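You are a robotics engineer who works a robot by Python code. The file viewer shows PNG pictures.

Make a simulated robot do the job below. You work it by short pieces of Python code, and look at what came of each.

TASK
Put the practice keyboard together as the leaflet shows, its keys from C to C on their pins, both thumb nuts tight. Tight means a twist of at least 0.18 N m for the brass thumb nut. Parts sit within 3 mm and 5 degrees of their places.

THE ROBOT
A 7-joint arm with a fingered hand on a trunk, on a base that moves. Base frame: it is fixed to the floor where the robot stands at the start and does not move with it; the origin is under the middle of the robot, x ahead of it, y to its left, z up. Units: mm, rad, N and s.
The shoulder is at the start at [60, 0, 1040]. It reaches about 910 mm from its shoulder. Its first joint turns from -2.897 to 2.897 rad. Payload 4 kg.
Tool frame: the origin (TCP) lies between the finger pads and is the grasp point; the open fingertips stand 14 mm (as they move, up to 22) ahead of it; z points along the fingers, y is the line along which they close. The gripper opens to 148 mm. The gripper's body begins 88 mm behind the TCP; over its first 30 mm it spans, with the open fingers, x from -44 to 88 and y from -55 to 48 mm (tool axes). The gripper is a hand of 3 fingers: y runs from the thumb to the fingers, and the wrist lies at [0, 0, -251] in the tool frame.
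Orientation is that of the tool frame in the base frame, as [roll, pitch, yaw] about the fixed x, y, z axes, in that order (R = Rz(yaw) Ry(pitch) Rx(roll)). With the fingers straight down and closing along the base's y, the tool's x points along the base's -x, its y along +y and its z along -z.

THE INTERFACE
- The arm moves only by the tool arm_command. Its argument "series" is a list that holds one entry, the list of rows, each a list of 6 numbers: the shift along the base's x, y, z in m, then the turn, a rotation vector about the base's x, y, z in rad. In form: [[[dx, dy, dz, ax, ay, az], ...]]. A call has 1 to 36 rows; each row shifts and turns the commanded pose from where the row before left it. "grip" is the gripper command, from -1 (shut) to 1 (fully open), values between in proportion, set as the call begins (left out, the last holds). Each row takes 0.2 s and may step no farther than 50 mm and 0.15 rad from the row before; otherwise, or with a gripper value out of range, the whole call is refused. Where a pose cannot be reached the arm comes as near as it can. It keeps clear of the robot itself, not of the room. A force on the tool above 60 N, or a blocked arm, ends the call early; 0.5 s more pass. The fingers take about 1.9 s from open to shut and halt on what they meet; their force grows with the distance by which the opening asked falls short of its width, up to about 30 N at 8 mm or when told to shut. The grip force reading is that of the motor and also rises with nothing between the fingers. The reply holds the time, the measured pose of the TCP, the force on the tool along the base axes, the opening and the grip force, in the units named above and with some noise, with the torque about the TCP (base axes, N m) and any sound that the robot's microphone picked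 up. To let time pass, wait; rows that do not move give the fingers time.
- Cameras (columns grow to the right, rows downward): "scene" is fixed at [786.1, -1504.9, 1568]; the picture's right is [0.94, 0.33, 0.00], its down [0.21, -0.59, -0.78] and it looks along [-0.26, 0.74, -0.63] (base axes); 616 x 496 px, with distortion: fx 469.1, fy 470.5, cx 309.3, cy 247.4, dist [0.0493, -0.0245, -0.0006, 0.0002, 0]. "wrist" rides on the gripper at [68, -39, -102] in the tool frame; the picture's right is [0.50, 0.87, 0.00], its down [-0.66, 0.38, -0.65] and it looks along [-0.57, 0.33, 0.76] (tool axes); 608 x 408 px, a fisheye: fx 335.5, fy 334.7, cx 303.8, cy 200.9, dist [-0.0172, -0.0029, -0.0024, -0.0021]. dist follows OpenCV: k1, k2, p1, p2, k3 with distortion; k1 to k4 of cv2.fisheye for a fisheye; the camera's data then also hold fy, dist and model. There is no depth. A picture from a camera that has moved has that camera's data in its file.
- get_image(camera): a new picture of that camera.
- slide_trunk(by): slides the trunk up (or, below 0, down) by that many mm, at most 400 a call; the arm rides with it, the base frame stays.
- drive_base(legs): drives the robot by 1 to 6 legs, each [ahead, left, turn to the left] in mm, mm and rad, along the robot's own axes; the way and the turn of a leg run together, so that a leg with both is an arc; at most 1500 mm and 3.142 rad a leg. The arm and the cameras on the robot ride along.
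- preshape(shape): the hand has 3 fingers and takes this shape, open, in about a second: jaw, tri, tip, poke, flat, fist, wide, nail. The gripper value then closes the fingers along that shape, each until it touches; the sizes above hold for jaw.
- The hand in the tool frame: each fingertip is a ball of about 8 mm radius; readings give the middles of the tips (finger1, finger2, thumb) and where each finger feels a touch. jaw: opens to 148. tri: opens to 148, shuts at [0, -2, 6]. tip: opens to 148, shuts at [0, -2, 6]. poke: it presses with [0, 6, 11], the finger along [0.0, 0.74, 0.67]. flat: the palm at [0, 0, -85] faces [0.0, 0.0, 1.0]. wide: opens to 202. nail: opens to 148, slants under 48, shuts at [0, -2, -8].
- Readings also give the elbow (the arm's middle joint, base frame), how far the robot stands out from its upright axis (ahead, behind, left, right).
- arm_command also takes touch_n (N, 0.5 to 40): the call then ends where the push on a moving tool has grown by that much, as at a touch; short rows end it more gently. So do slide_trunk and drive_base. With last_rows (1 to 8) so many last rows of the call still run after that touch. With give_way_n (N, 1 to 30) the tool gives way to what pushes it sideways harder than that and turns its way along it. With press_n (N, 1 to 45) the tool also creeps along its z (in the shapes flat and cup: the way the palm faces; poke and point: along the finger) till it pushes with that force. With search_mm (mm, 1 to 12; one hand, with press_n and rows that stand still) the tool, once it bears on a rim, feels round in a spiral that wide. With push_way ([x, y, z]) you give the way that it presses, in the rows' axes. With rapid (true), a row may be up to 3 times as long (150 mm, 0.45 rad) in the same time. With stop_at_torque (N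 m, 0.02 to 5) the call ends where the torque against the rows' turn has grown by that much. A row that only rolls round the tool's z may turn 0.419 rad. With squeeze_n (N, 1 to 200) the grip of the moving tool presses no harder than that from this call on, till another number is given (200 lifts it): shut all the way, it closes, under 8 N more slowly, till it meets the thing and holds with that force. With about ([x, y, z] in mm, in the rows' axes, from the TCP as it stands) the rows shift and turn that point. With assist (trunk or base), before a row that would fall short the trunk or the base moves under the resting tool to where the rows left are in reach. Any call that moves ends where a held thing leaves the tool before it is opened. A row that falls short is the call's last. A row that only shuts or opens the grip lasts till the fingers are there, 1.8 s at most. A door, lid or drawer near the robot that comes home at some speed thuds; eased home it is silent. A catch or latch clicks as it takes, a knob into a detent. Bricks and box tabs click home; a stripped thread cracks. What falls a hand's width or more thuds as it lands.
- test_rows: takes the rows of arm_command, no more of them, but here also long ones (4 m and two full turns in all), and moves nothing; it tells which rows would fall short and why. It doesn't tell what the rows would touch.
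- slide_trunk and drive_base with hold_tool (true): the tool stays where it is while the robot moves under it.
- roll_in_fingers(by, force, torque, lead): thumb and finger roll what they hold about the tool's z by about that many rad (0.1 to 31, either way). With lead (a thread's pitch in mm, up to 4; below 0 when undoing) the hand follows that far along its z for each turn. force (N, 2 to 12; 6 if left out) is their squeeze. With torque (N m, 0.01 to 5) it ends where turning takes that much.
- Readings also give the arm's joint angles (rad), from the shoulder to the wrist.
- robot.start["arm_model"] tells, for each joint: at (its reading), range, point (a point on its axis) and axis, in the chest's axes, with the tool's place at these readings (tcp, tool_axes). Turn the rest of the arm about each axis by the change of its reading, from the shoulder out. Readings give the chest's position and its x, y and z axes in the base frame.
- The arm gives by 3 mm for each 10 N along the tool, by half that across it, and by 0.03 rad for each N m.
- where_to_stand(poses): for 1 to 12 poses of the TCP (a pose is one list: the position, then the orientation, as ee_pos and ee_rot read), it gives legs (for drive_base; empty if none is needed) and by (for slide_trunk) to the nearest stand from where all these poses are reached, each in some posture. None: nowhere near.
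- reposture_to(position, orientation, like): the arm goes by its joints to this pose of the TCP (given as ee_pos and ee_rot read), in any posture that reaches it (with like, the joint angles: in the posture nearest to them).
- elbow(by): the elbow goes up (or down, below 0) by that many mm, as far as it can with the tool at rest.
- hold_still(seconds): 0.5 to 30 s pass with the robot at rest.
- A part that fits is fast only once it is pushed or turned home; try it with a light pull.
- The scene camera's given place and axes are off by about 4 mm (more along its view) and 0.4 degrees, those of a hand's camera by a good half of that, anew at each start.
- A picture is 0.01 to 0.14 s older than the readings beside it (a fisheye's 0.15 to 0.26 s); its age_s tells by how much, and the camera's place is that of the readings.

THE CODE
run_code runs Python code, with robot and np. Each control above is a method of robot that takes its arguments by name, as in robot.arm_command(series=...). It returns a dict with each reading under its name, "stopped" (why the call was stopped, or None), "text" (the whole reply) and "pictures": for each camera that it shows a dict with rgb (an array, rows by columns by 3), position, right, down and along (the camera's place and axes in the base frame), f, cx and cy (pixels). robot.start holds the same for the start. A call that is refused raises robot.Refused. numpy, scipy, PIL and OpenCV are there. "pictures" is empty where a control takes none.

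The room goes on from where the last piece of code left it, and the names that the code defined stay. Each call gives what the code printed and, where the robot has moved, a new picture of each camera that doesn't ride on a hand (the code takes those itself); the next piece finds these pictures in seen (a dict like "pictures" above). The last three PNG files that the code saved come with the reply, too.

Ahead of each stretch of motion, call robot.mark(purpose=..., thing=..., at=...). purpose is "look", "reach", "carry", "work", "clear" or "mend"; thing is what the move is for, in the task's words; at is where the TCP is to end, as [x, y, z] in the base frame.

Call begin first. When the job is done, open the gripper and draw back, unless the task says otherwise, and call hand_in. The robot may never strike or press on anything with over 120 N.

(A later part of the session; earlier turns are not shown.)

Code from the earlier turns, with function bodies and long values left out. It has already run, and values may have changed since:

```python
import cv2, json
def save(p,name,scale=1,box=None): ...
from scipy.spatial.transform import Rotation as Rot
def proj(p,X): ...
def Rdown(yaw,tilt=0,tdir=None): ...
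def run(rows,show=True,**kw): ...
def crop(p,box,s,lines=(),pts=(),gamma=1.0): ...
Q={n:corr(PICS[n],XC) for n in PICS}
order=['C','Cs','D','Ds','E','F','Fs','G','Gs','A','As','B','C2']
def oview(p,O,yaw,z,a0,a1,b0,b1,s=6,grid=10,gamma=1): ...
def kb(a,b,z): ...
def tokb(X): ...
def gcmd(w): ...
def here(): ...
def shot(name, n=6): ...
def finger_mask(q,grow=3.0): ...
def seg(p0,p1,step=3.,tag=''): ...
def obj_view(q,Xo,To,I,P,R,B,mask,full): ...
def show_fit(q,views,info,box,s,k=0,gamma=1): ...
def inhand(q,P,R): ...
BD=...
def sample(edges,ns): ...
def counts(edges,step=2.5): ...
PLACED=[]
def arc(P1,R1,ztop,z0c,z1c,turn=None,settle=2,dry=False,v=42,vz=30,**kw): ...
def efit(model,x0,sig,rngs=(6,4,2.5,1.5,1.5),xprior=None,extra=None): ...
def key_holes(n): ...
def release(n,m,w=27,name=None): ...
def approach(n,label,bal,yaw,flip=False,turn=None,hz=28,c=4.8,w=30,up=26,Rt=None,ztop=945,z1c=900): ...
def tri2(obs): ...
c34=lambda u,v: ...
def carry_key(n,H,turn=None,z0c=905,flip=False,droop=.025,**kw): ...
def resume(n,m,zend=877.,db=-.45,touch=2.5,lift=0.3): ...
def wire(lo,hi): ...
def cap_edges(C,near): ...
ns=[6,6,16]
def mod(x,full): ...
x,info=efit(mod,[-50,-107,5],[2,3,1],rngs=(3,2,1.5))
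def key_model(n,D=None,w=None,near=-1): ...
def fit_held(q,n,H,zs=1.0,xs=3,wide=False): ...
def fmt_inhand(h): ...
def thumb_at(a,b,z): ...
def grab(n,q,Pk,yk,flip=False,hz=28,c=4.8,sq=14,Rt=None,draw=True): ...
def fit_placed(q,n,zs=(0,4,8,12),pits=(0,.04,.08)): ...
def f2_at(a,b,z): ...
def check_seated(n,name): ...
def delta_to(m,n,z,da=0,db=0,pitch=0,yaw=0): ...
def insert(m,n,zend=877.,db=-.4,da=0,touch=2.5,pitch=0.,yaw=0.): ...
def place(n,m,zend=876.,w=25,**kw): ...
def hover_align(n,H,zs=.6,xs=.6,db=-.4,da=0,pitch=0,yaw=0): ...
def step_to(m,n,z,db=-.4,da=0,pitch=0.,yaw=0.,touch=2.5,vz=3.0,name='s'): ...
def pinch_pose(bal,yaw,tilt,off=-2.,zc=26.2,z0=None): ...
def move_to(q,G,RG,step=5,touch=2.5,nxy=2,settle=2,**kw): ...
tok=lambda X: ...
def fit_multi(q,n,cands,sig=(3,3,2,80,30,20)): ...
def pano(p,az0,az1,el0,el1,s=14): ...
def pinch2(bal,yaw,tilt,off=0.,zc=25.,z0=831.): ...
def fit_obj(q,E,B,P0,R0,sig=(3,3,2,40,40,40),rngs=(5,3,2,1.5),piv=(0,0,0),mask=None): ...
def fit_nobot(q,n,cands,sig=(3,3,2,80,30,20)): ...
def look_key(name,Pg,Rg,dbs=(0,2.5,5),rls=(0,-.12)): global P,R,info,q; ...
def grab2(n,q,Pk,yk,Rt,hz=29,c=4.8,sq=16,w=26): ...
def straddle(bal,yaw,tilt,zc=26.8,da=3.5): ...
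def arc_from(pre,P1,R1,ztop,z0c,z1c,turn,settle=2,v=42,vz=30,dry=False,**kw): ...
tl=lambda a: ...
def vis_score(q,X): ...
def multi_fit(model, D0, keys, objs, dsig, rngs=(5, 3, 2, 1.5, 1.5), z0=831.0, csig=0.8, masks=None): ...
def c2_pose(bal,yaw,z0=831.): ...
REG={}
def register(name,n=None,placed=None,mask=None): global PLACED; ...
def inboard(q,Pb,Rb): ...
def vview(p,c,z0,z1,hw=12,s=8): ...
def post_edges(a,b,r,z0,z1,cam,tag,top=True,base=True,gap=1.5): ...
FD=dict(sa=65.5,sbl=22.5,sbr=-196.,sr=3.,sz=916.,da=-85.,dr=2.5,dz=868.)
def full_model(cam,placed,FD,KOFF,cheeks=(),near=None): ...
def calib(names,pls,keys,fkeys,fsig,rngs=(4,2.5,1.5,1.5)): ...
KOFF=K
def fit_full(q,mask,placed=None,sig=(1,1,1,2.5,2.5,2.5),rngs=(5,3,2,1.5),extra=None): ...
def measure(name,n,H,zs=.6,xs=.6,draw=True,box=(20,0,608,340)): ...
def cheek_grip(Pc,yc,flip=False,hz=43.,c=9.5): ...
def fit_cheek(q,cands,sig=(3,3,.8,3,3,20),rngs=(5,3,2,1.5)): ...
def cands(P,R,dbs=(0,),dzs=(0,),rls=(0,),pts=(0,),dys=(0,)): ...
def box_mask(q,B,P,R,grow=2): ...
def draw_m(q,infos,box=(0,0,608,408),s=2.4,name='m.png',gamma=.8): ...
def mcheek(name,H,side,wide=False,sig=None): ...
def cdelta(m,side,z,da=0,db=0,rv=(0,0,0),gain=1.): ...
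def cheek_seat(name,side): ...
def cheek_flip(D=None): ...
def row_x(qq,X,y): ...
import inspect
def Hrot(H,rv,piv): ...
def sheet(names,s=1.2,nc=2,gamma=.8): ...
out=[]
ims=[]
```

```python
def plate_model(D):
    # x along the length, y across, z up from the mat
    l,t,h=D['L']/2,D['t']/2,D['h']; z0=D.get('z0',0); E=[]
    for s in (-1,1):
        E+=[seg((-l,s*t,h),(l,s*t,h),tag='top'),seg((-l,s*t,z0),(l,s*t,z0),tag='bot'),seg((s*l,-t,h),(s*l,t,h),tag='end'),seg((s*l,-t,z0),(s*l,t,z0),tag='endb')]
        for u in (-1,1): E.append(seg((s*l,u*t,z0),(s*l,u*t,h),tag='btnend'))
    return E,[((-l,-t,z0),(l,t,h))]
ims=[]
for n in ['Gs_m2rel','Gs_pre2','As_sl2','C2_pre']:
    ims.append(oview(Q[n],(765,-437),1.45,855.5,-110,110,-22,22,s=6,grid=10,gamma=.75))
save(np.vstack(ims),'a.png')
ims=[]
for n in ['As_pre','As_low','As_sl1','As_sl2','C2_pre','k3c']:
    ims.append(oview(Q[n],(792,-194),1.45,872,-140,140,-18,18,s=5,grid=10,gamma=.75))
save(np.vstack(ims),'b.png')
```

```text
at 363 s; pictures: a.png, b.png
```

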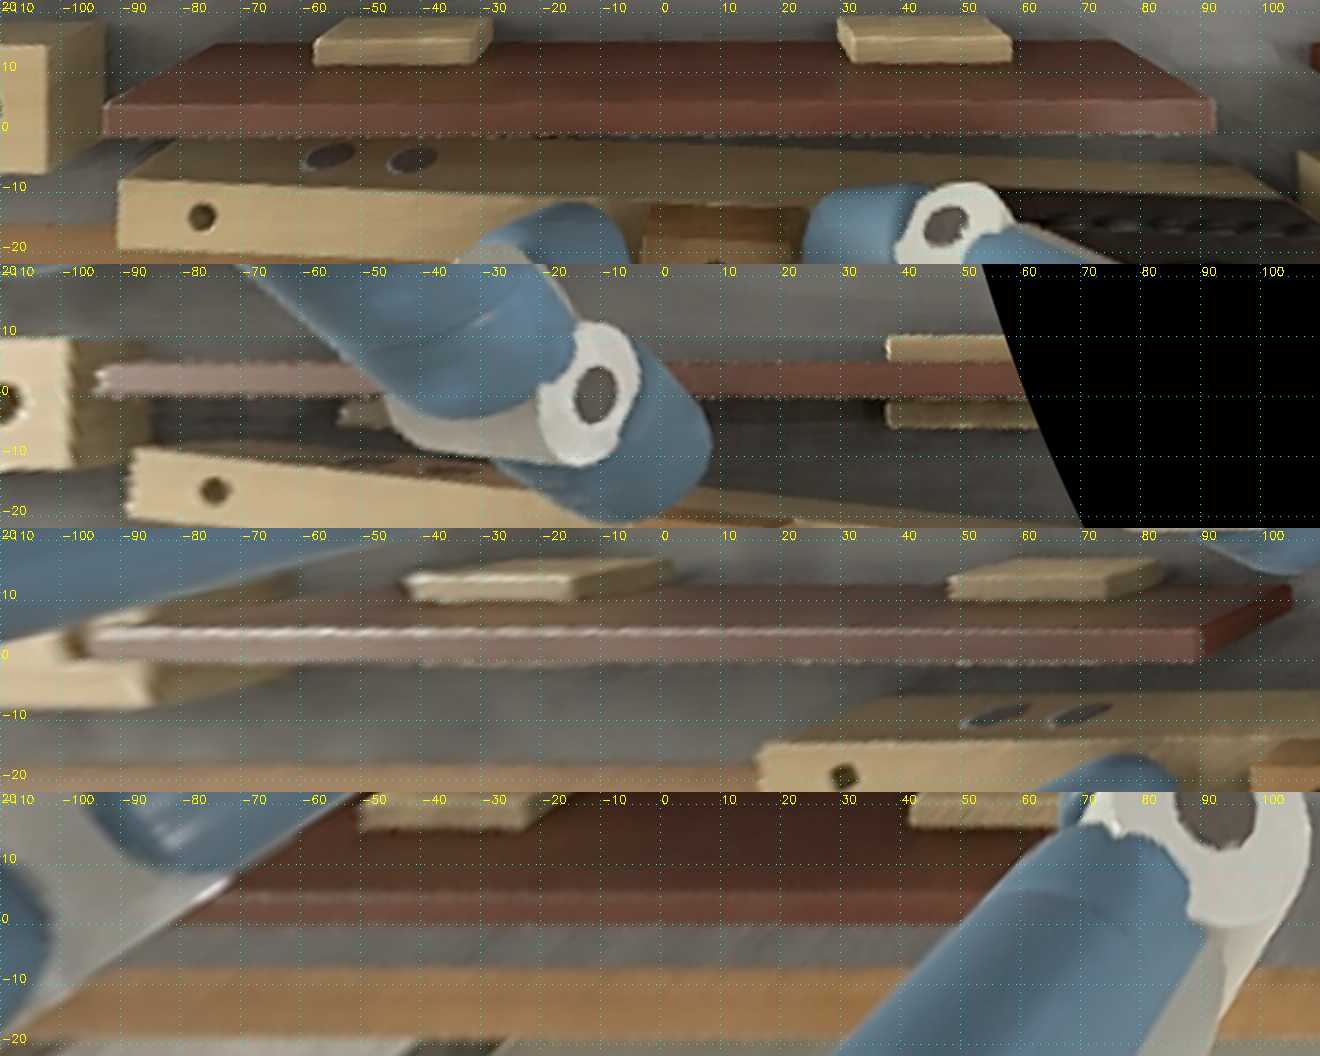

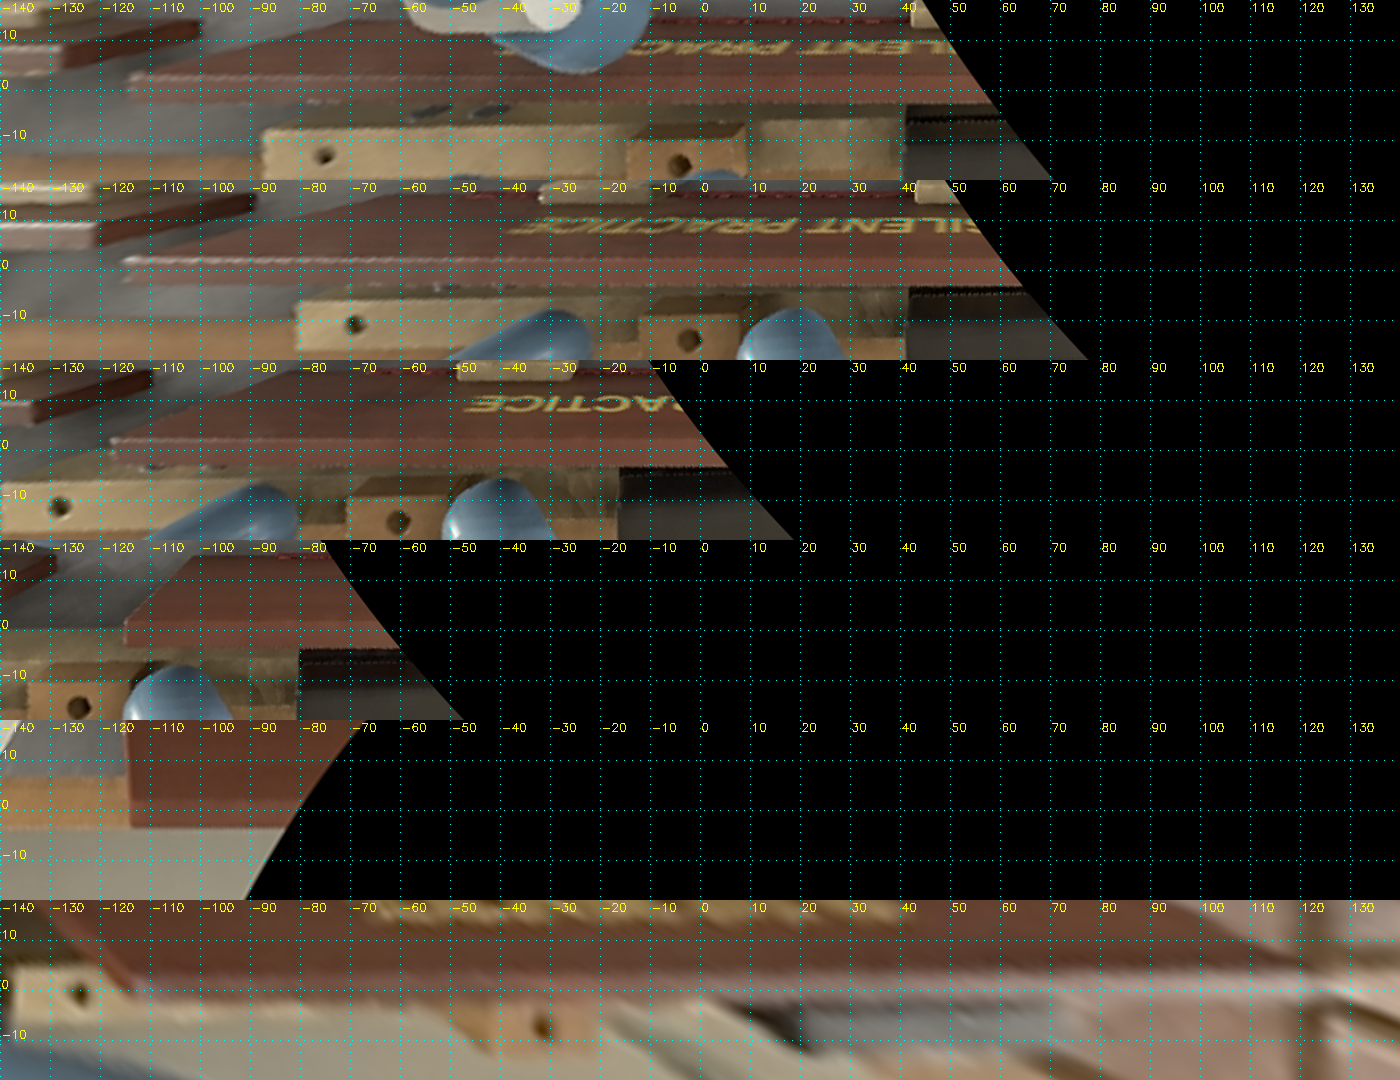

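```python
def xy(O,yaw,a,b): return np.array(O)+np.array([[np.cos(yaw),-np.sin(yaw)],[np.sin(yaw),np.cos(yaw)]])@[a,b]
D,ps,off,info=multi_fit(plate_model,dict(L=184.,t=5.5,h=24.5),['L','t','h'],[(xy((765,-437),1.45,-1.5,2.7),1.45,['Gs_m2rel','Gs_m2','Gs_pre','Gs_pre2','As_sl2','As_pre2','C2_pre'])],[2,1,1.5])
print(D,ps[0][0],ps[0][1].as_euler('xyz'),{k:v.round(1) for k,v in off.items()},info['inl'],info['n'],info['sd'][:6]); SD=D; SP=ps[0]
ims=[show_fit(Q[n],info['views'],info,(0,0,608,408),1.2,k=i,gamma=.8) for i,(k,n) in enumerate(info['names'][:6])]
save(np.vstack([np.hstack(ims[i:i+2]) for i in (0,2,4)]),'a.png')
D,ps,off,info=multi_fit(plate_model,dict(L=236.,t=5.5,h=41.),['L','t','h'],[(xy((792,-194),1.45,2.5,0),1.45,['As_pre','As_low','As_sl1','As_sl2','C2_pre','k3c'])],[3,1,1.5])
print(D,ps[0][0],ps[0][1].as_euler('xyz'),{k:v.round(1) for k,v in off.items()},info['inl'],info['n'],info['sd'][:6]); ND=D; NP=ps[0]
ims=[show_fit(Q[n],info['views'],info,(0,0,608,408),1.2,k=i,gamma=.8) for i,(k,n) in enumerate(info['names'][:6])]
save(np.vstack([np.hstack(ims[i:i+2]) for i in (0,2,4)]),'b.png')
```

```text
{'L': np.float64(184.46220119919778), 't': np.float64(5.604263565503244), 'h': np.float64(24.55550796410292)} [ 762.23 -437.88  831.  ] [0.   0.   1.45] {'As_pre2': array([-0.6,  0.1, -0. ]), 'As_sl2': array([-0.3, -0.6,  1. ]), 'C2_pre': array([ 0.2, -0. , -0.3]), 'Gs_m2': array([-0. ,  0.2, -0.4]), 'Gs_m2rel': array([0.3, 1. , 0.4]), 'Gs_pre': array([ 0.6, -0.4,  0.7]), 'Gs_pre2': array([-0.3, -0.2,  0.2])} 0.6745454545454546 1100 [0.58 0.05 0.12 0.32 0.44 0.34]
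{'L': np.float64(237.59674218829616), 't': np.float64(5.564682949667381), 'h': np.float64(42.275215584733225)} [ 792.18 -189.24  831.  ] [0.   0.   1.45] {'As_low': array([ 0.3,  0.8, -0.3]), 'As_pre': array([ 0. ,  0.5, -0.7]), 'As_sl1': array([-0.4, -0.9,  0.9]), 'As_sl2': array([ 0.8, -0.2, -0.3]), 'C2_pre': array([-0.1,  0.2,  0. ]), 'k3c': array([-0.6, -0.1, -0.7])} 0.7610619469026548 1017 [0.87 0.04 0.14 0.36 0.61 0.39]
at 363 s; pictures: a.png, b.png
```

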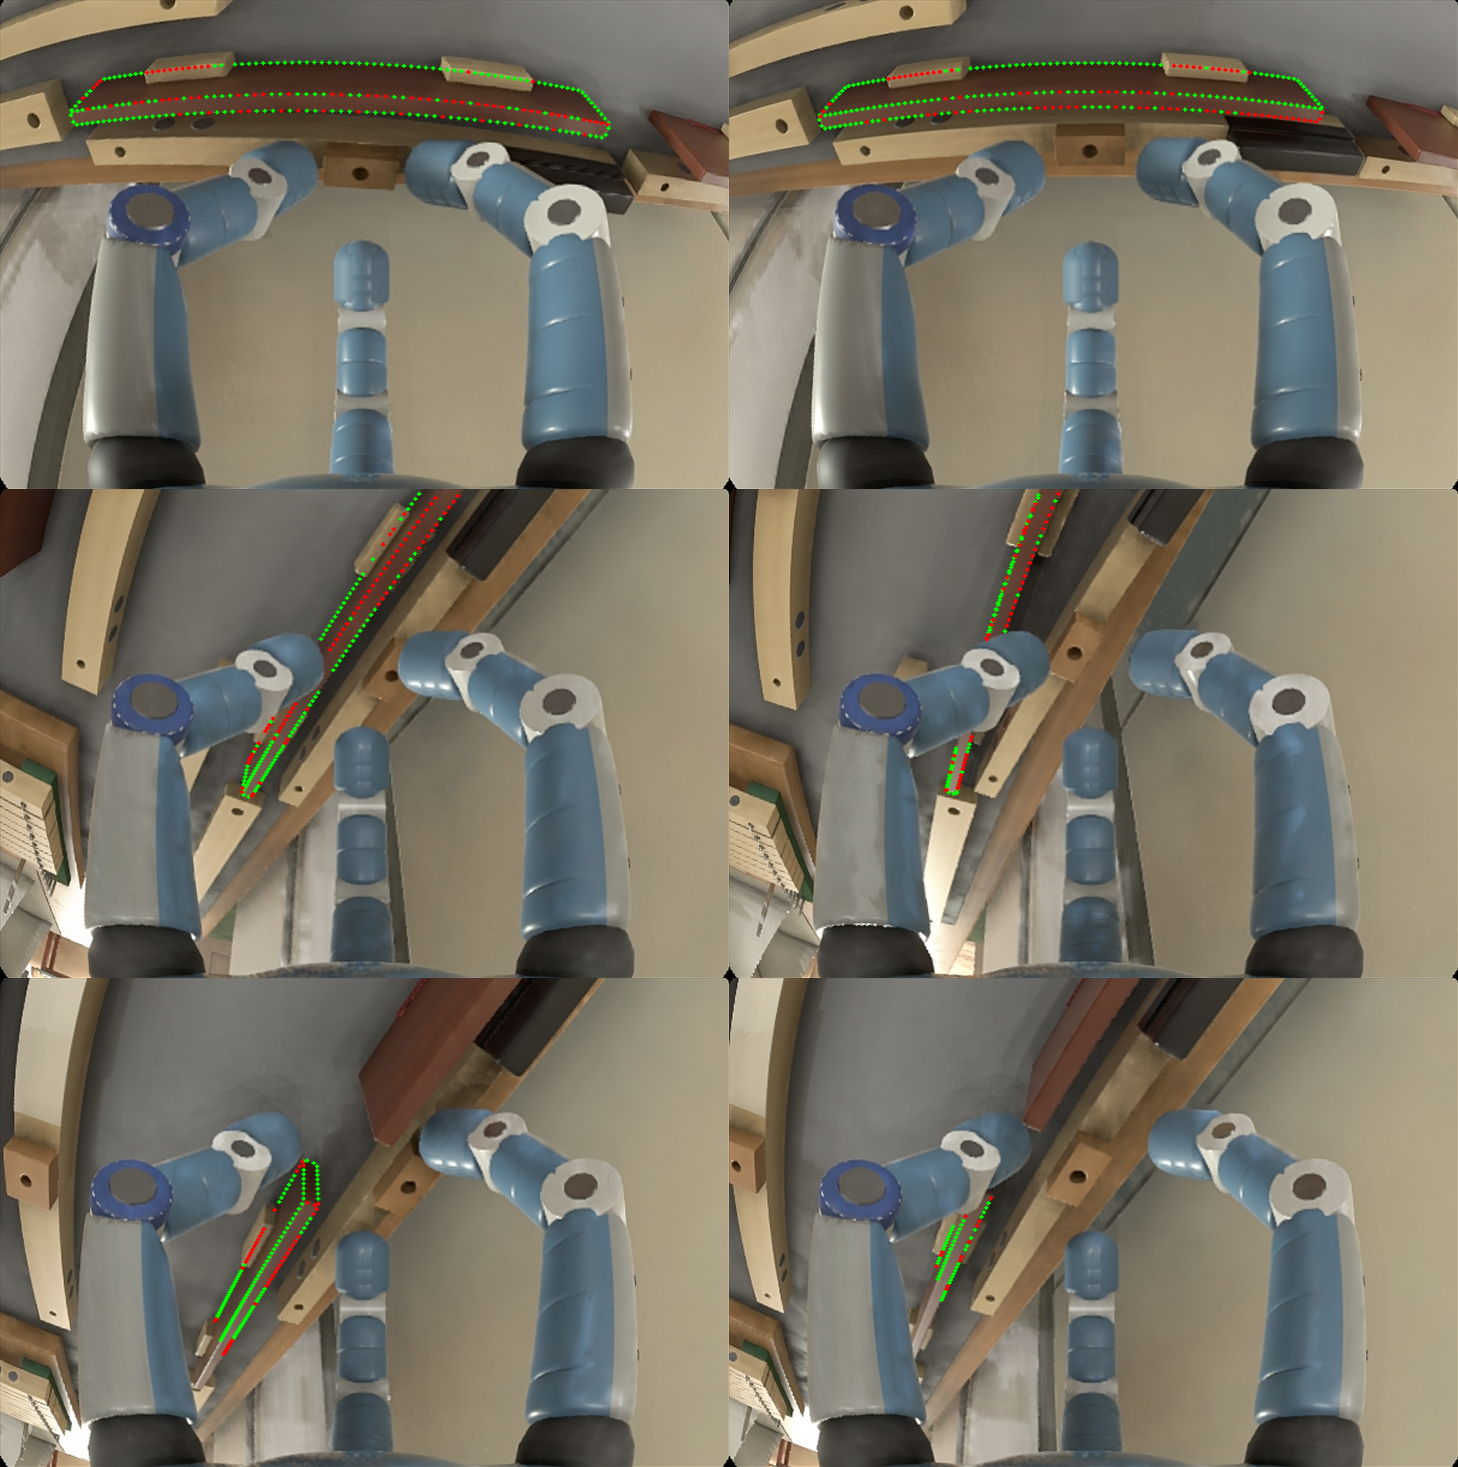

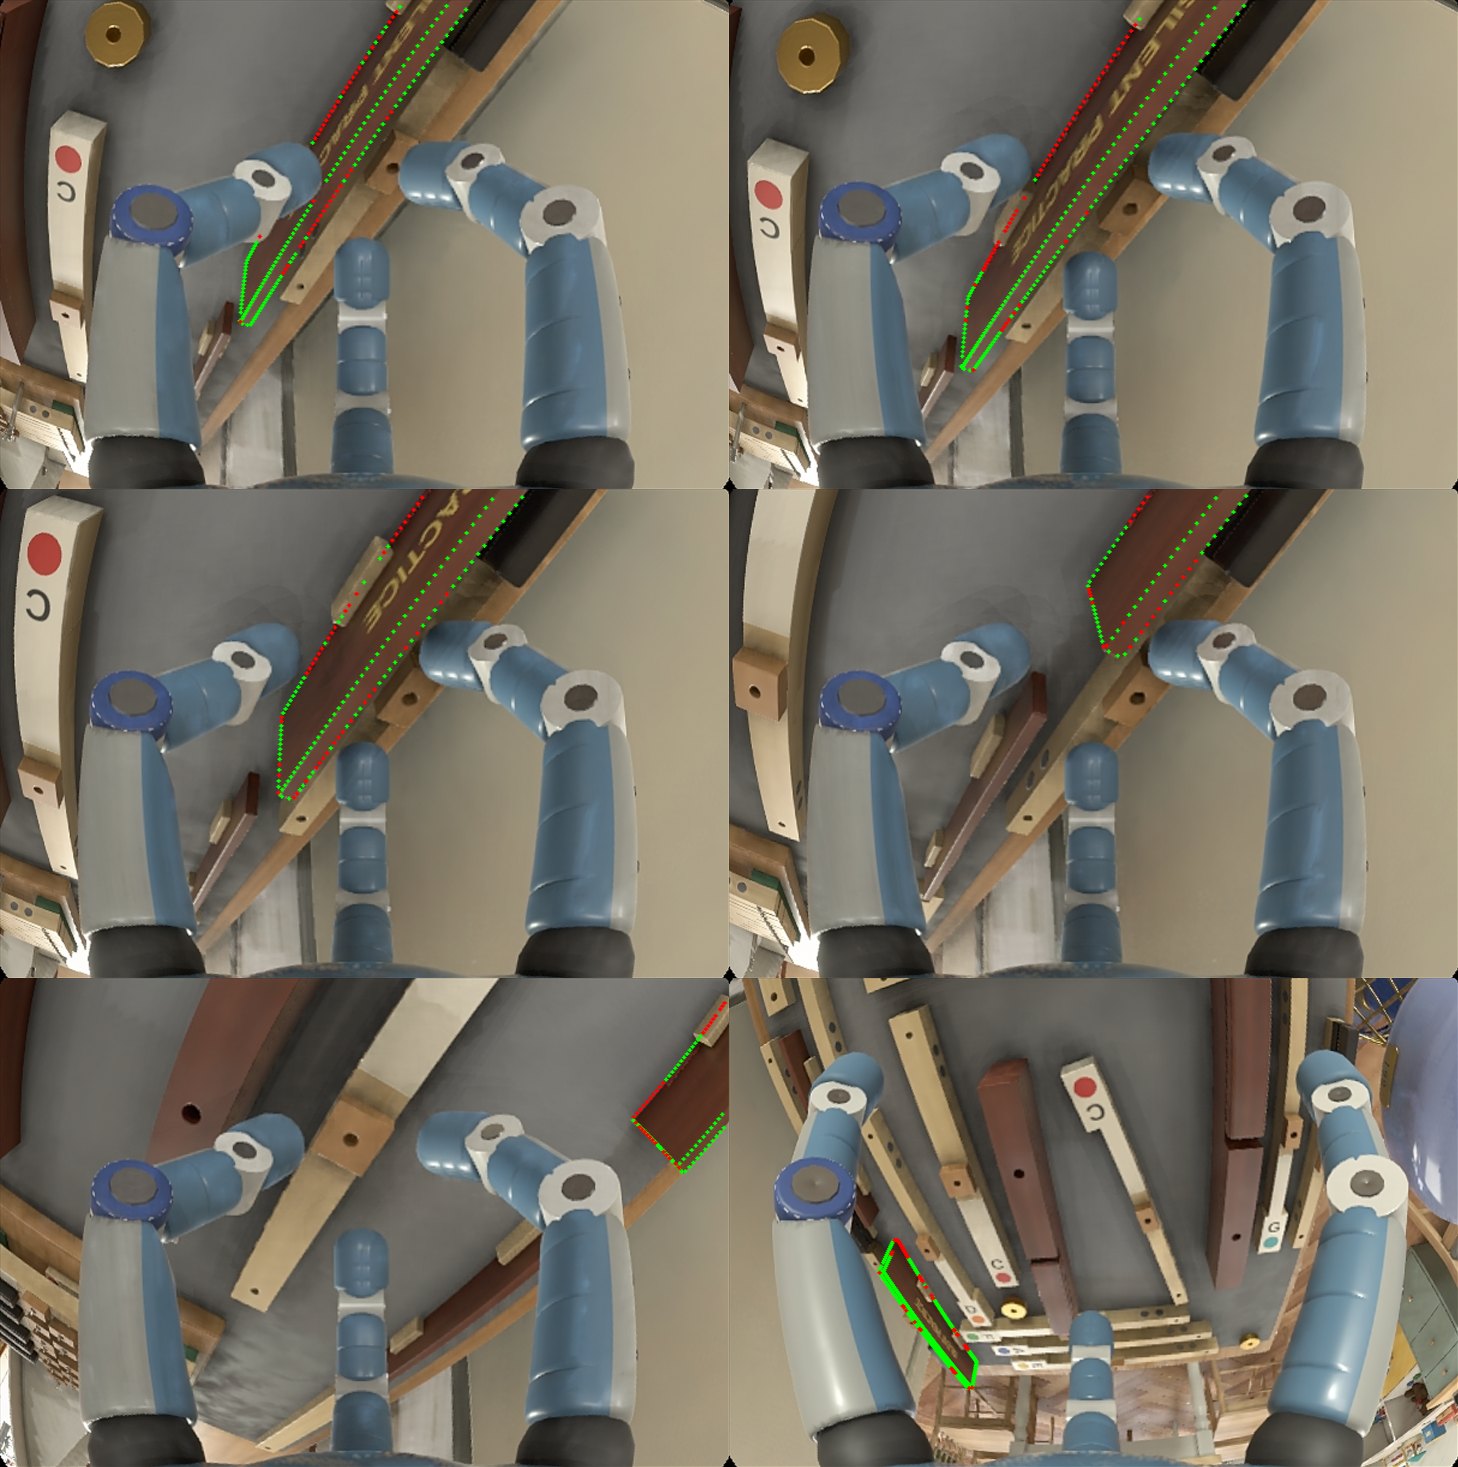

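```python
def views_of(X,dmax=420):
    out=[]
    for n,q in Q.items():
        v=X-q['position']; dist=np.linalg.norm(v)
        if np.dot(v,q['along'])<=0: continue
        uv=proj(q,X[None])[0]
        if 8<uv[0]<600 and 8<uv[1]<390 and dist<dmax:
            mk=finger_mask(q,0.5) if 'tips' in q else None
            if mk is None or not mk[int(uv[1]),int(uv[0])]: out.append((int(dist),n,uv.round()))
    return sorted(out,key=lambda t:t[0])
X=NP[0]+NP[1].apply([120,0,30]); vs=views_of(X,520); print(vs)
ims=[]
for dist,n,uv in vs[:12]:
    im=crop(Q[n],(uv[0]-40,uv[1]-30,uv[0]+40,uv[1]+30),4.5,gamma=.75).copy(); cv2.putText(im,n,(5,20),0,.6,(255,255,0),2); ims.append(im[:265,:355])
while len(ims)%4: ims.append(ims[0]*0)
save(np.vstack([np.hstack(ims[i:i+4]) for i in range(0,len(ims),4)]),'a.png')
def clip_model(C):
    E=[];B=[]; zb=BD['zb']; zt=C['zt']
    for s in (-1,1):
        b1=C['bc']+s*C['L']/2; b0=b1-s*C['ln']; b2=b1+s*C['te']; lo,hi=min(b0,b1),max(b0,b1)
        for u in (-1,1):
            a0=C['ac']+u*C['w']/2; a1=a0+u*C['t']; tg='clip%d'%s
            E+=[seg((a0,b0,zt),(a0,b1,zt),tag=tg),seg((a1,b0,zt),(a1,b2,zt),tag=tg),seg((a0,b0,zt),(a1,b0,zt),tag=tg),seg((a1,b0,zb),(a1,b2,zb),tag=tg),seg((a0,b0,zb),(a1,b0,zb),tag=tg),
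                seg((a1,b0,zb),(a1,b0,zt),tag=tg),seg((a0,b0,zb),(a0,b0,zt),tag=tg),seg((a1,b2,zb),(a1,b2,zt),tag=tg)]
            B.append(((min(a0,a1),lo,zb),(max(a0,a1),hi,zt)))
        h=C['w']/2; g=h+C['t']
        E+=[seg((C['ac']-h,b1,zt),(C['ac']+h,b1,zt),tag=tg),seg((C['ac']-g,b2,zt),(C['ac']+g,b2,zt),tag=tg)]
        B.append(((C['ac']-g,min(b1,b2),zb),(C['ac']+g,max(b1,b2),zt)))
    return E,B
C0=dict(ac=-141.,bc=-86.85,L=184.6,w=7.4,t=4.4,ln=16.,te=2.,zt=864.2); ck=list(C0); vn=[('E_nudge0',5),('E_nudge1',5),('G_s1',7),('G_hov2',7),('k1',0),('Ds_press',4)]
ns=counts(clip_model(C0)[0],1.2); KBX={n:full_model(REG[n]['position'],PLACED[:k],FD,KOFF)[1] for n,k in vn}
def modc(x,full):
    C={k:C0[k]+x[i] for i,k in enumerate(ck)}; E,B=clip_model(C); Xo,To,I=sample(E,ns)
    return [obj_view(REG[n],Xo,To,I,x[8+3*i:11+3*i],Rot.identity(),B+KBX[n],finger_mask(Q[n],1) if full and 'tips' in Q[n] else None,full) for i,(n,k) in enumerate(vn)]
x,info=efit(modc,np.zeros(8+3*len(vn)),[1]*8+[.25]*3*len(vn),(2,1.5,1.5)); info['views']=modc(x,True)
CL={k:C0[k]+x[i] for i,k in enumerate(ck)}; print({k:round(float(v),2) for k,v in CL.items()},info['sd'][:8],info['inl'],info['n'],x[8:].reshape(-1,3))
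ims=[]
for i,b in [(0,5),(0,-179),(1,-179),(2,5),(4,5),(5,-179)]:
    q=REG[vn[i][0]]; uv=proj(q,np.array([[-141,b*.97,858.]]))[0]; ims.append(show_fit(q,info['views'],info,(uv[0]-30,uv[1]-30,uv[0]+30,uv[1]+30),8,k=i,gamma=.75)[:470,:470])
save(np.vstack([np.hstack(ims[:3]),np.hstack(ims[3:])]),'b.png')
```

```text
[]
Traceback (most recent call last):
  File "code196", line 16, in <module>
    save(np.vstack([np.hstack(ims[i:i+4]) for i in range(0,len(ims),4)]),'a.png')
         ~~~~~~~~~^^^^^^^^^^^^^^^^^^^^^^^^^^^^^^^^^^^^^^^^^^^^^^^^^^^^^^
ValueError: need at least one array to concatenate
at 363 s; pictures: none, as the robot has not moved
```

```python
print(views_of(X,900))
def clip_model(C):
    E=[];B=[]; zb=BD['zb']; zt=C['zt']
    for s in (-1,1):
        b1=C['bc']+s*C['L']/2; b0=b1-s*C['ln']; b2=b1+s*C['te']; lo,hi=min(b0,b1),max(b0,b1)
        for u in (-1,1):
            a0=C['ac']+u*C['w']/2; a1=a0+u*C['t']; tg='clip%d'%s
            E+=[seg((a0,b0,zt),(a0,b1,zt),tag=tg),seg((a1,b0,zt),(a1,b2,zt),tag=tg),seg((a0,b0,zt),(a1,b0,zt),tag=tg),seg((a1,b0,zb),(a1,b2,zb),tag=tg),seg((a0,b0,zb),(a1,b0,zb),tag=tg),
                seg((a1,b0,zb),(a1,b0,zt),tag=tg),seg((a0,b0,zb),(a0,b0,zt),tag=tg),seg((a1,b2,zb),(a1,b2,zt),tag=tg)]
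            B.append(((min(a0,a1),lo,zb),(max(a0,a1),hi,zt)))
        h=C['w']/2; g=h+C['t']
        E+=[seg((C['ac']-h,b1,zt),(C['ac']+h,b1,zt),tag=tg),seg((C['ac']-g,b2,zt),(C['ac']+g,b2,zt),tag=tg)]
        B.append(((C['ac']-g,min(b1,b2),zb),(C['ac']+g,max(b1,b2),zt)))
    return E,B
C0=dict(ac=-141.,bc=-86.85,L=184.6,w=7.4,t=4.4,ln=16.,te=2.,zt=864.2); ck=list(C0); vn=[('E_nudge0',5),('E_nudge1',5),('G_s1',7),('G_hov2',7),('k1',0),('Ds_press',4)]
ns=counts(clip_model(C0)[0],1.2); KBX={n:full_model(REG[n]['position'],PLACED[:k],FD,KOFF)[1] for n,k in vn}
def modc(x,full):
    C={k:C0[k]+x[i] for i,k in enumerate(ck)}; E,B=clip_model(C); Xo,To,I=sample(E,ns)
    return [obj_view(REG[n],Xo,To,I,x[8+3*i:11+3*i],Rot.identity(),B+KBX[n],finger_mask(Q[n],1) if full and 'tips' in Q[n] else None,full) for i,(n,k) in enumerate(vn)]
x,info=efit(modc,np.zeros(8+3*len(vn)),[1]*8+[.25]*3*len(vn),(2,1.5,1.5)); info['views']=modc(x,True)
CL={k:C0[k]+x[i] for i,k in enumerate(ck)}; print({k:round(float(v),2) for k,v in CL.items()},info['sd'][:8],info['inl'],info['n'],x[8:].reshape(-1,3))
ims=[]
for i,b in [(0,5),(0,-179),(1,-179),(2,5),(4,5),(5,-179)]:
    q=REG[vn[i][0]]; uv=proj(q,np.array([[-141,b*.97,858.]]))[0]; ims.append(show_fit(q,info['views'],info,(uv[0]-30,uv[1]-30,uv[0]+30,uv[1]+30),8,k=i,gamma=.75)[:470,:470])
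save(np.vstack([np.hstack(ims[:3]),np.hstack(ims[3:])]),'b.png')
```

```text
[(567, 'k3c', array([202., 336.])), (568, 'k3', array([201., 337.])), (568, 'k3b', array([201., 335.])), (728, 'k2', array([410., 367.])), (741, 'Gs_hov', array([538., 379.])), (764, 'As_s2', array([537., 382.])), (764, 'As_rel', array([537., 382.])), (765, 'As_s1', array([540., 376.])), (767, 'As_hov2', array([539., 372.])), (774, 'As_hov', array([537., 343.])), (781, 'B_s2', array([539., 386.])), (782, 'B_rel', array([539., 386.])), (784, 'B_hov3', array([537., 381.])), (784, 'B_s1', array([538., 381.])), (814, 'start', array([273., 310.])), (843, 'k1', array([475., 362.]))]
{'ac': -140.95, 'bc': -86.88, 'L': 185.73, 'w': 7.38, 't': 4.5, 'ln': 15.43, 'te': 1.78, 'zt': 863.3} [0.11 0.13 0.34 0.07 0.05 0.12 0.11 0.2 ] 0.7058189655172413 928 [[ 0.16  0.16  0.24]
 [ 0.27 -0.01  0.18]
 [-0.42 -0.06  0.13]
 [-0.3  -0.04  0.09]
 [ 0.19 -0.09 -0.06]
 [ 0.09  0.05 -0.16]]
at 363 s; pictures: b.png
```

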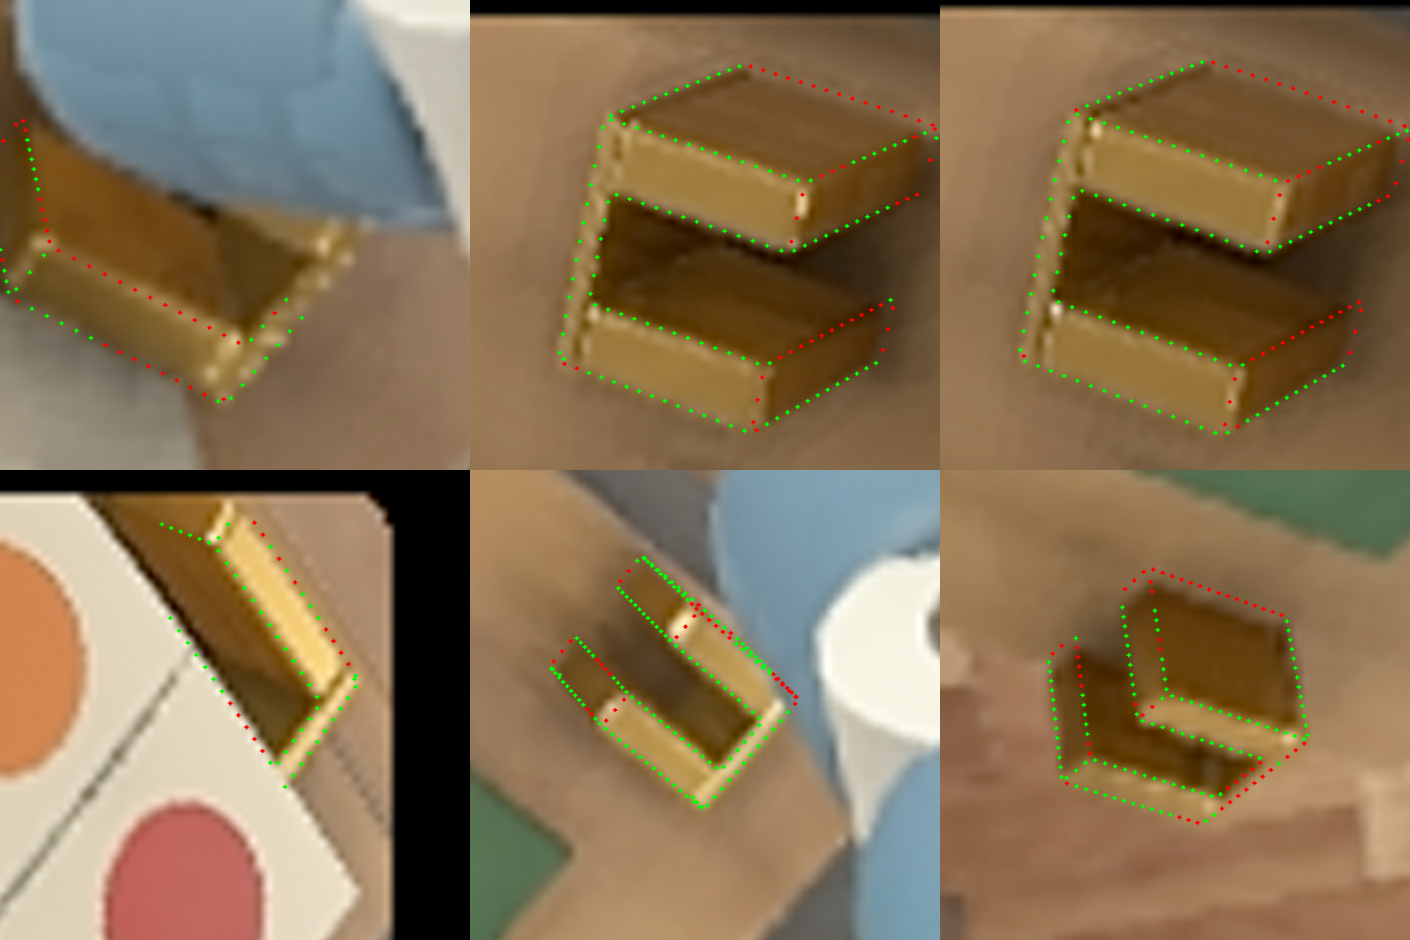

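```python
np.set_printoptions(precision=3,suppress=True)
print(SP[1].as_euler('xyz'),NP[1].as_euler('xyz'))
yS=SP[1].as_euler('xyz')[2]; RG=Rdown(yS-np.pi)
G=SP[0]+[0,0,SD['h']]+RG.apply([0,1.5,0]); G[2]=SP[0][2]+SD['h']+24; print(G)
P,R=here(); print(R.as_euler('xyz'))
arc(G,RG,960,945,905,dry=True)
np.set_printoptions(precision=2,suppress=True)
```

```text
[0.    0.    1.452] [0.    0.    1.449]
[ 763.724 -438.061  879.556]
[-3.111  0.066 -0.17 ]
19 every row is in reach
fingertips at the last pose, as now bent (base frame): [[783.0, -412.0, 875.0], [776.0, -467.0, 874.0], [732.0, -434.0, 874.0]]
at 363 s; pictures: scene
```

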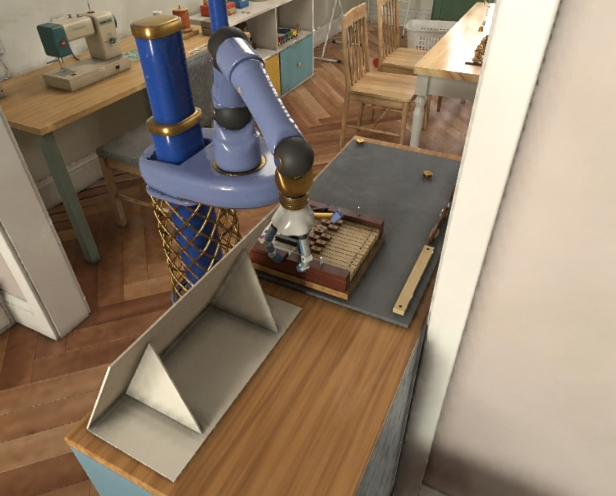

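```python
robot.mark(purpose="reach",thing="key slip",at=[float(v) for v in G])
r=arc(G,RG,962,945,905,grip=gcmd(30),settle=3)
q=shot('S_pre')
E,B=plate_model(SD); Ps,Rs,ik=fit_obj(q,E,B,SP[0],SP[1],(1.5,1.5,1,5,3,6),piv=(0,0,12))
print(Ps-SP[0],(Rs*SP[1].inv()).as_rotvec()*1000,ik['inl'],ik['n'],ik['sd'],ik['tags']); draw_m(q,(ik,))
```

```text
{'t': 367.5, 'stopped': None, 'ee_pos': [763.6, -439.5, 880.9], 'ee_rot': [-3.14, -0.004, 1.452], 'wrist_force': [0.4, 0.2, 0.9], 'moment': [-0.04, 0.0, 0.02], 'width': 30.7, 'gripper_force': 0.1}
rows 22 err [ 0.28 -0.45  1.16] [4.  2.2 0.8] j [0.22, 1.108, 0.606, 0.764, -0.541, 1.384, 0.197] tips [[20.2, 10.8, 5.2], [-20.2, 11.8, 5.9], [0.3, -22.8, 6.3]] None
[-0.14 -0.85  0.52] [ 0.23  3.85 -0.24] 0.6129032258064516 186 [0.93 0.19 0.71 3.32 2.91 1.16] {'bot': (36, 45), 'btnend': (7, 8), 'end': (2, 2), 'top': (69, 131)}
at 368 s; pictures: scene, m.png
```

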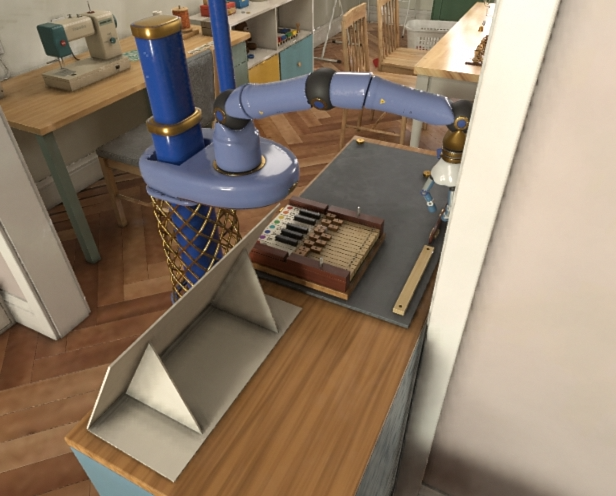

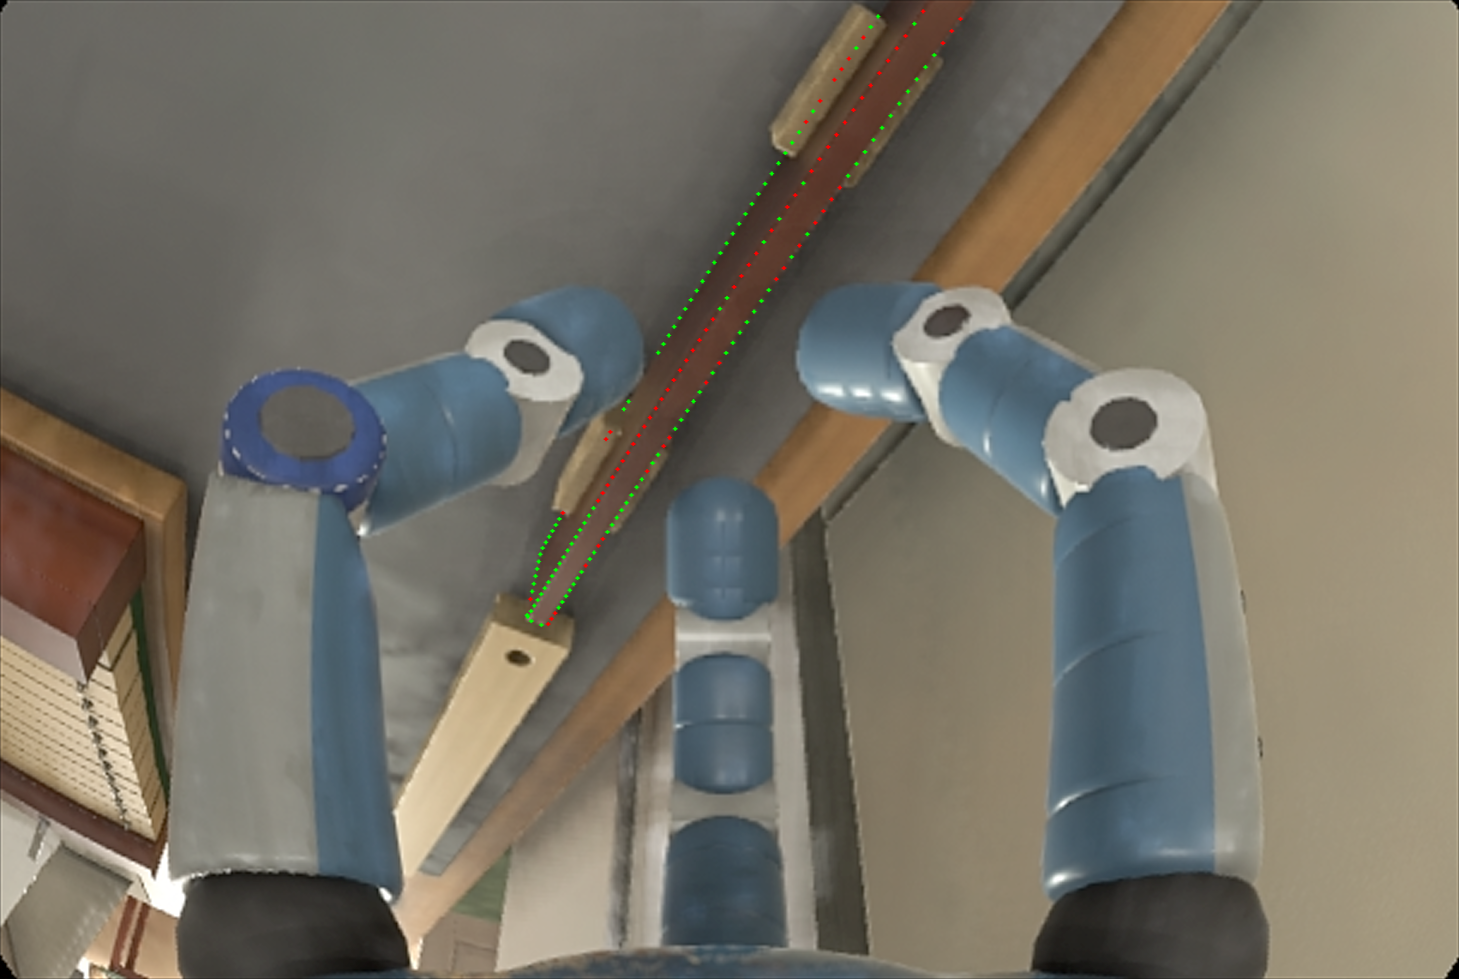

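```python
RG=Rdown(Rs.as_euler('xyz')[2]-np.pi)
G=Ps+[0,0,SD['h']+0.1]+RG.apply([0,1.5,0]); print(G,G-q['P'])
robot.mark(purpose="reach",thing="key slip",at=[float(v) for v in G])
r=move_to(q,G,RG,step=6,settle=3)
q=shot('S_low'); Ps2,Rs2,ik=fit_obj(q,E,B,Ps,Rs,(1.,1.,.6,5,3,6),piv=(0,0,12))
print(q['P'],Ps2-SP[0],(Rs2*SP[1].inv()).as_rotvec()*1000,ik['inl'],ik['n'],ik['sd'],ik['tags']); draw_m(q,(ik,)); print(fmt_inhand(inhand(q,Ps2,Rs2))); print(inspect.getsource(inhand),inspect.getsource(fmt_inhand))
```

```text
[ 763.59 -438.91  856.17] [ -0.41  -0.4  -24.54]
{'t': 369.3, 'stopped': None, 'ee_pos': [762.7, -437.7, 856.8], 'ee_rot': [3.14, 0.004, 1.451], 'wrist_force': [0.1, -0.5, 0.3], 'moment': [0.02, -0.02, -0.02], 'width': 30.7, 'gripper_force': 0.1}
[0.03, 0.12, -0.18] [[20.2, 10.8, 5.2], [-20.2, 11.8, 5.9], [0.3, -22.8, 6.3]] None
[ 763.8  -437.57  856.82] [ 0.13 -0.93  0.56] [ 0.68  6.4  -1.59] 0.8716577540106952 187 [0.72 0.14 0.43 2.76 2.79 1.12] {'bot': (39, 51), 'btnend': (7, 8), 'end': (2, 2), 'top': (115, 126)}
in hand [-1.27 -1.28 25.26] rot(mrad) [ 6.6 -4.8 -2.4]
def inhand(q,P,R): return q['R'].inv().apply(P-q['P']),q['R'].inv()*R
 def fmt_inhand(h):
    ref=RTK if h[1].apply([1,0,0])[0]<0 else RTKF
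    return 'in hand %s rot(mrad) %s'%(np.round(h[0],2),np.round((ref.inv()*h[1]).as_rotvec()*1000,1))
at 369 s; pictures: scene, m.png
```

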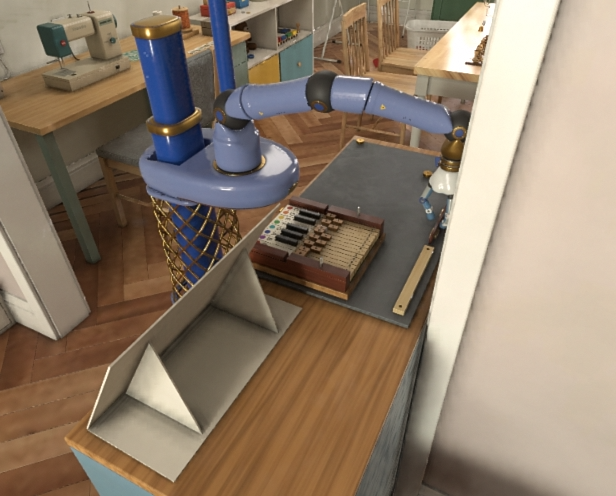

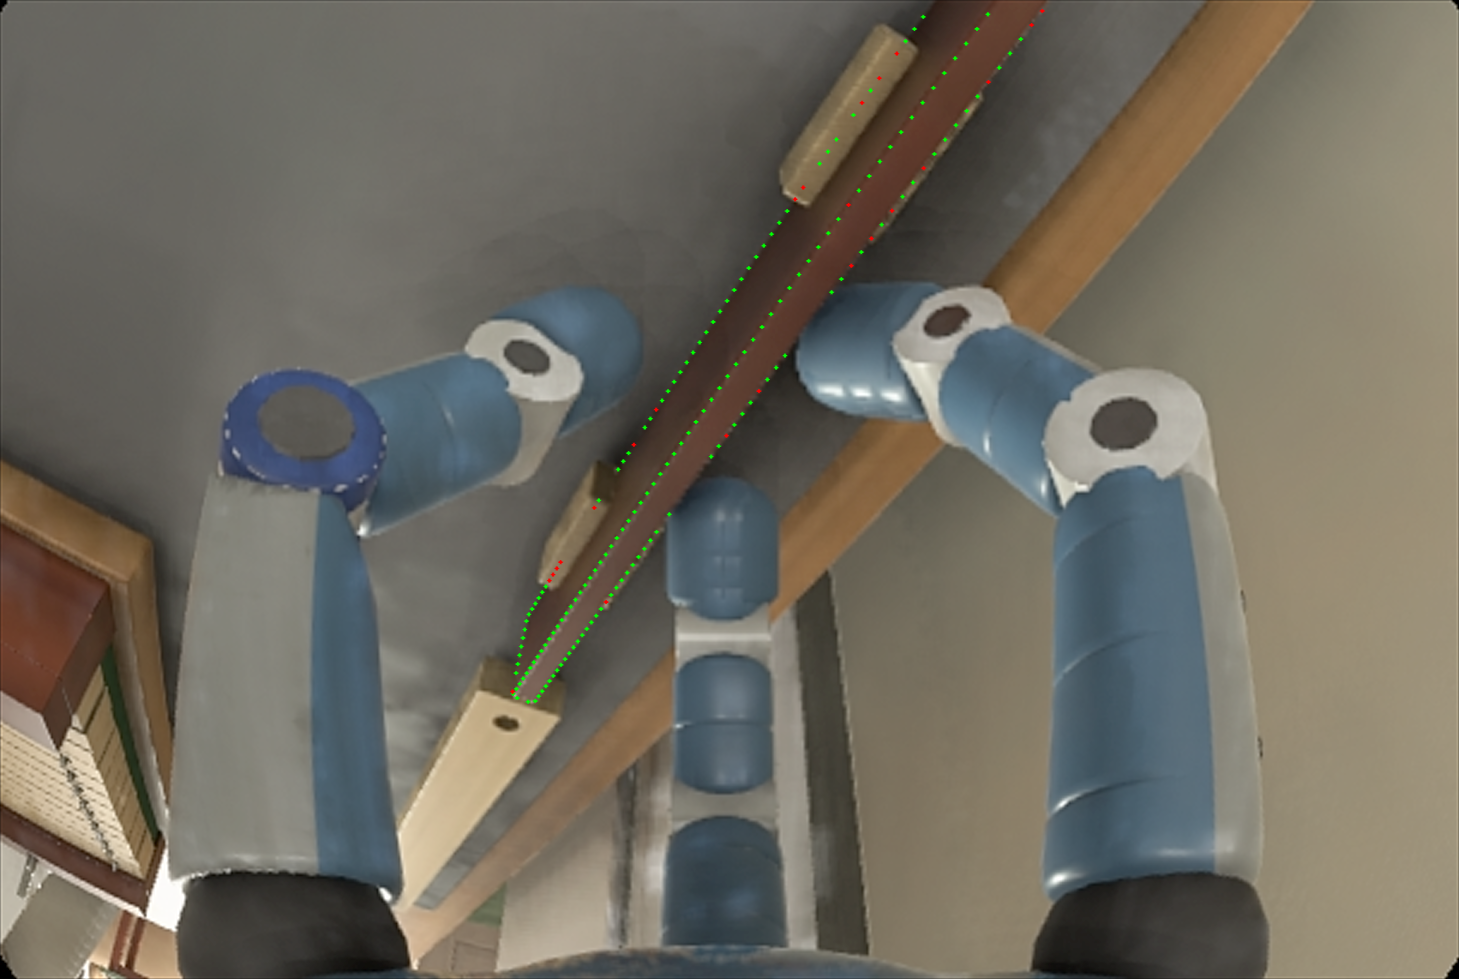

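```python
r=run([[0,0,-.0009,0,0,0]]+[[0]*6]*5,grip=-1,squeeze_n=16); print(r['fingertips'],r['touch'],r.get('mean force'))
q=shot('S_grip'); Ps3,Rs3,ik=fit_obj(q,E,B,Ps2,SP[1],(1.,1.5,.5,60,8,15),piv=(0,0,12))
print(q['P'],Ps3-SP[0],(Rs3*SP[1].inv()).as_rotvec()*1000,ik['inl'],ik['n'],ik['sd'],ik['tags']); draw_m(q,(ik,)); print(fmt_inhand(inhand(q,Ps3,Rs3)))
```

```text
{'t': 371.5, 'stopped': None, 'ee_pos': [763.3, -437.9, 853.7], 'ee_rot': [3.139, 0.004, 1.451], 'wrist_force': [2.8, -1.1, 0.4], 'moment': [-0.03, 0.01, -0.03], 'width': 2.8, 'gripper_force': 16.3}
[[5.0, 5.9, 6.0], [-5.1, 5.8, 6.2], [-0.2, -11.7, 6.1]] [None, [-3.5, 2.6, 6.3], [-0.1, -5.4, 4.9]] [3.0, -0.52, 0.61]
[ 763.41 -437.79  853.93] [ 0.22 -1.18  0.44] [-10.5  -72.6   -3.26] 0.7055214723926381 163 [0.85 0.14 0.43 4.66 6.   1.85] {'bot': (28, 47), 'btnend': (8, 8), 'end': (1, 2), 'top': (78, 106)}
in hand [-1.28 -0.86 22.49] rot(mrad) [-70.6  -2.7  -3.3]
at 372 s; pictures: scene, m.png
```

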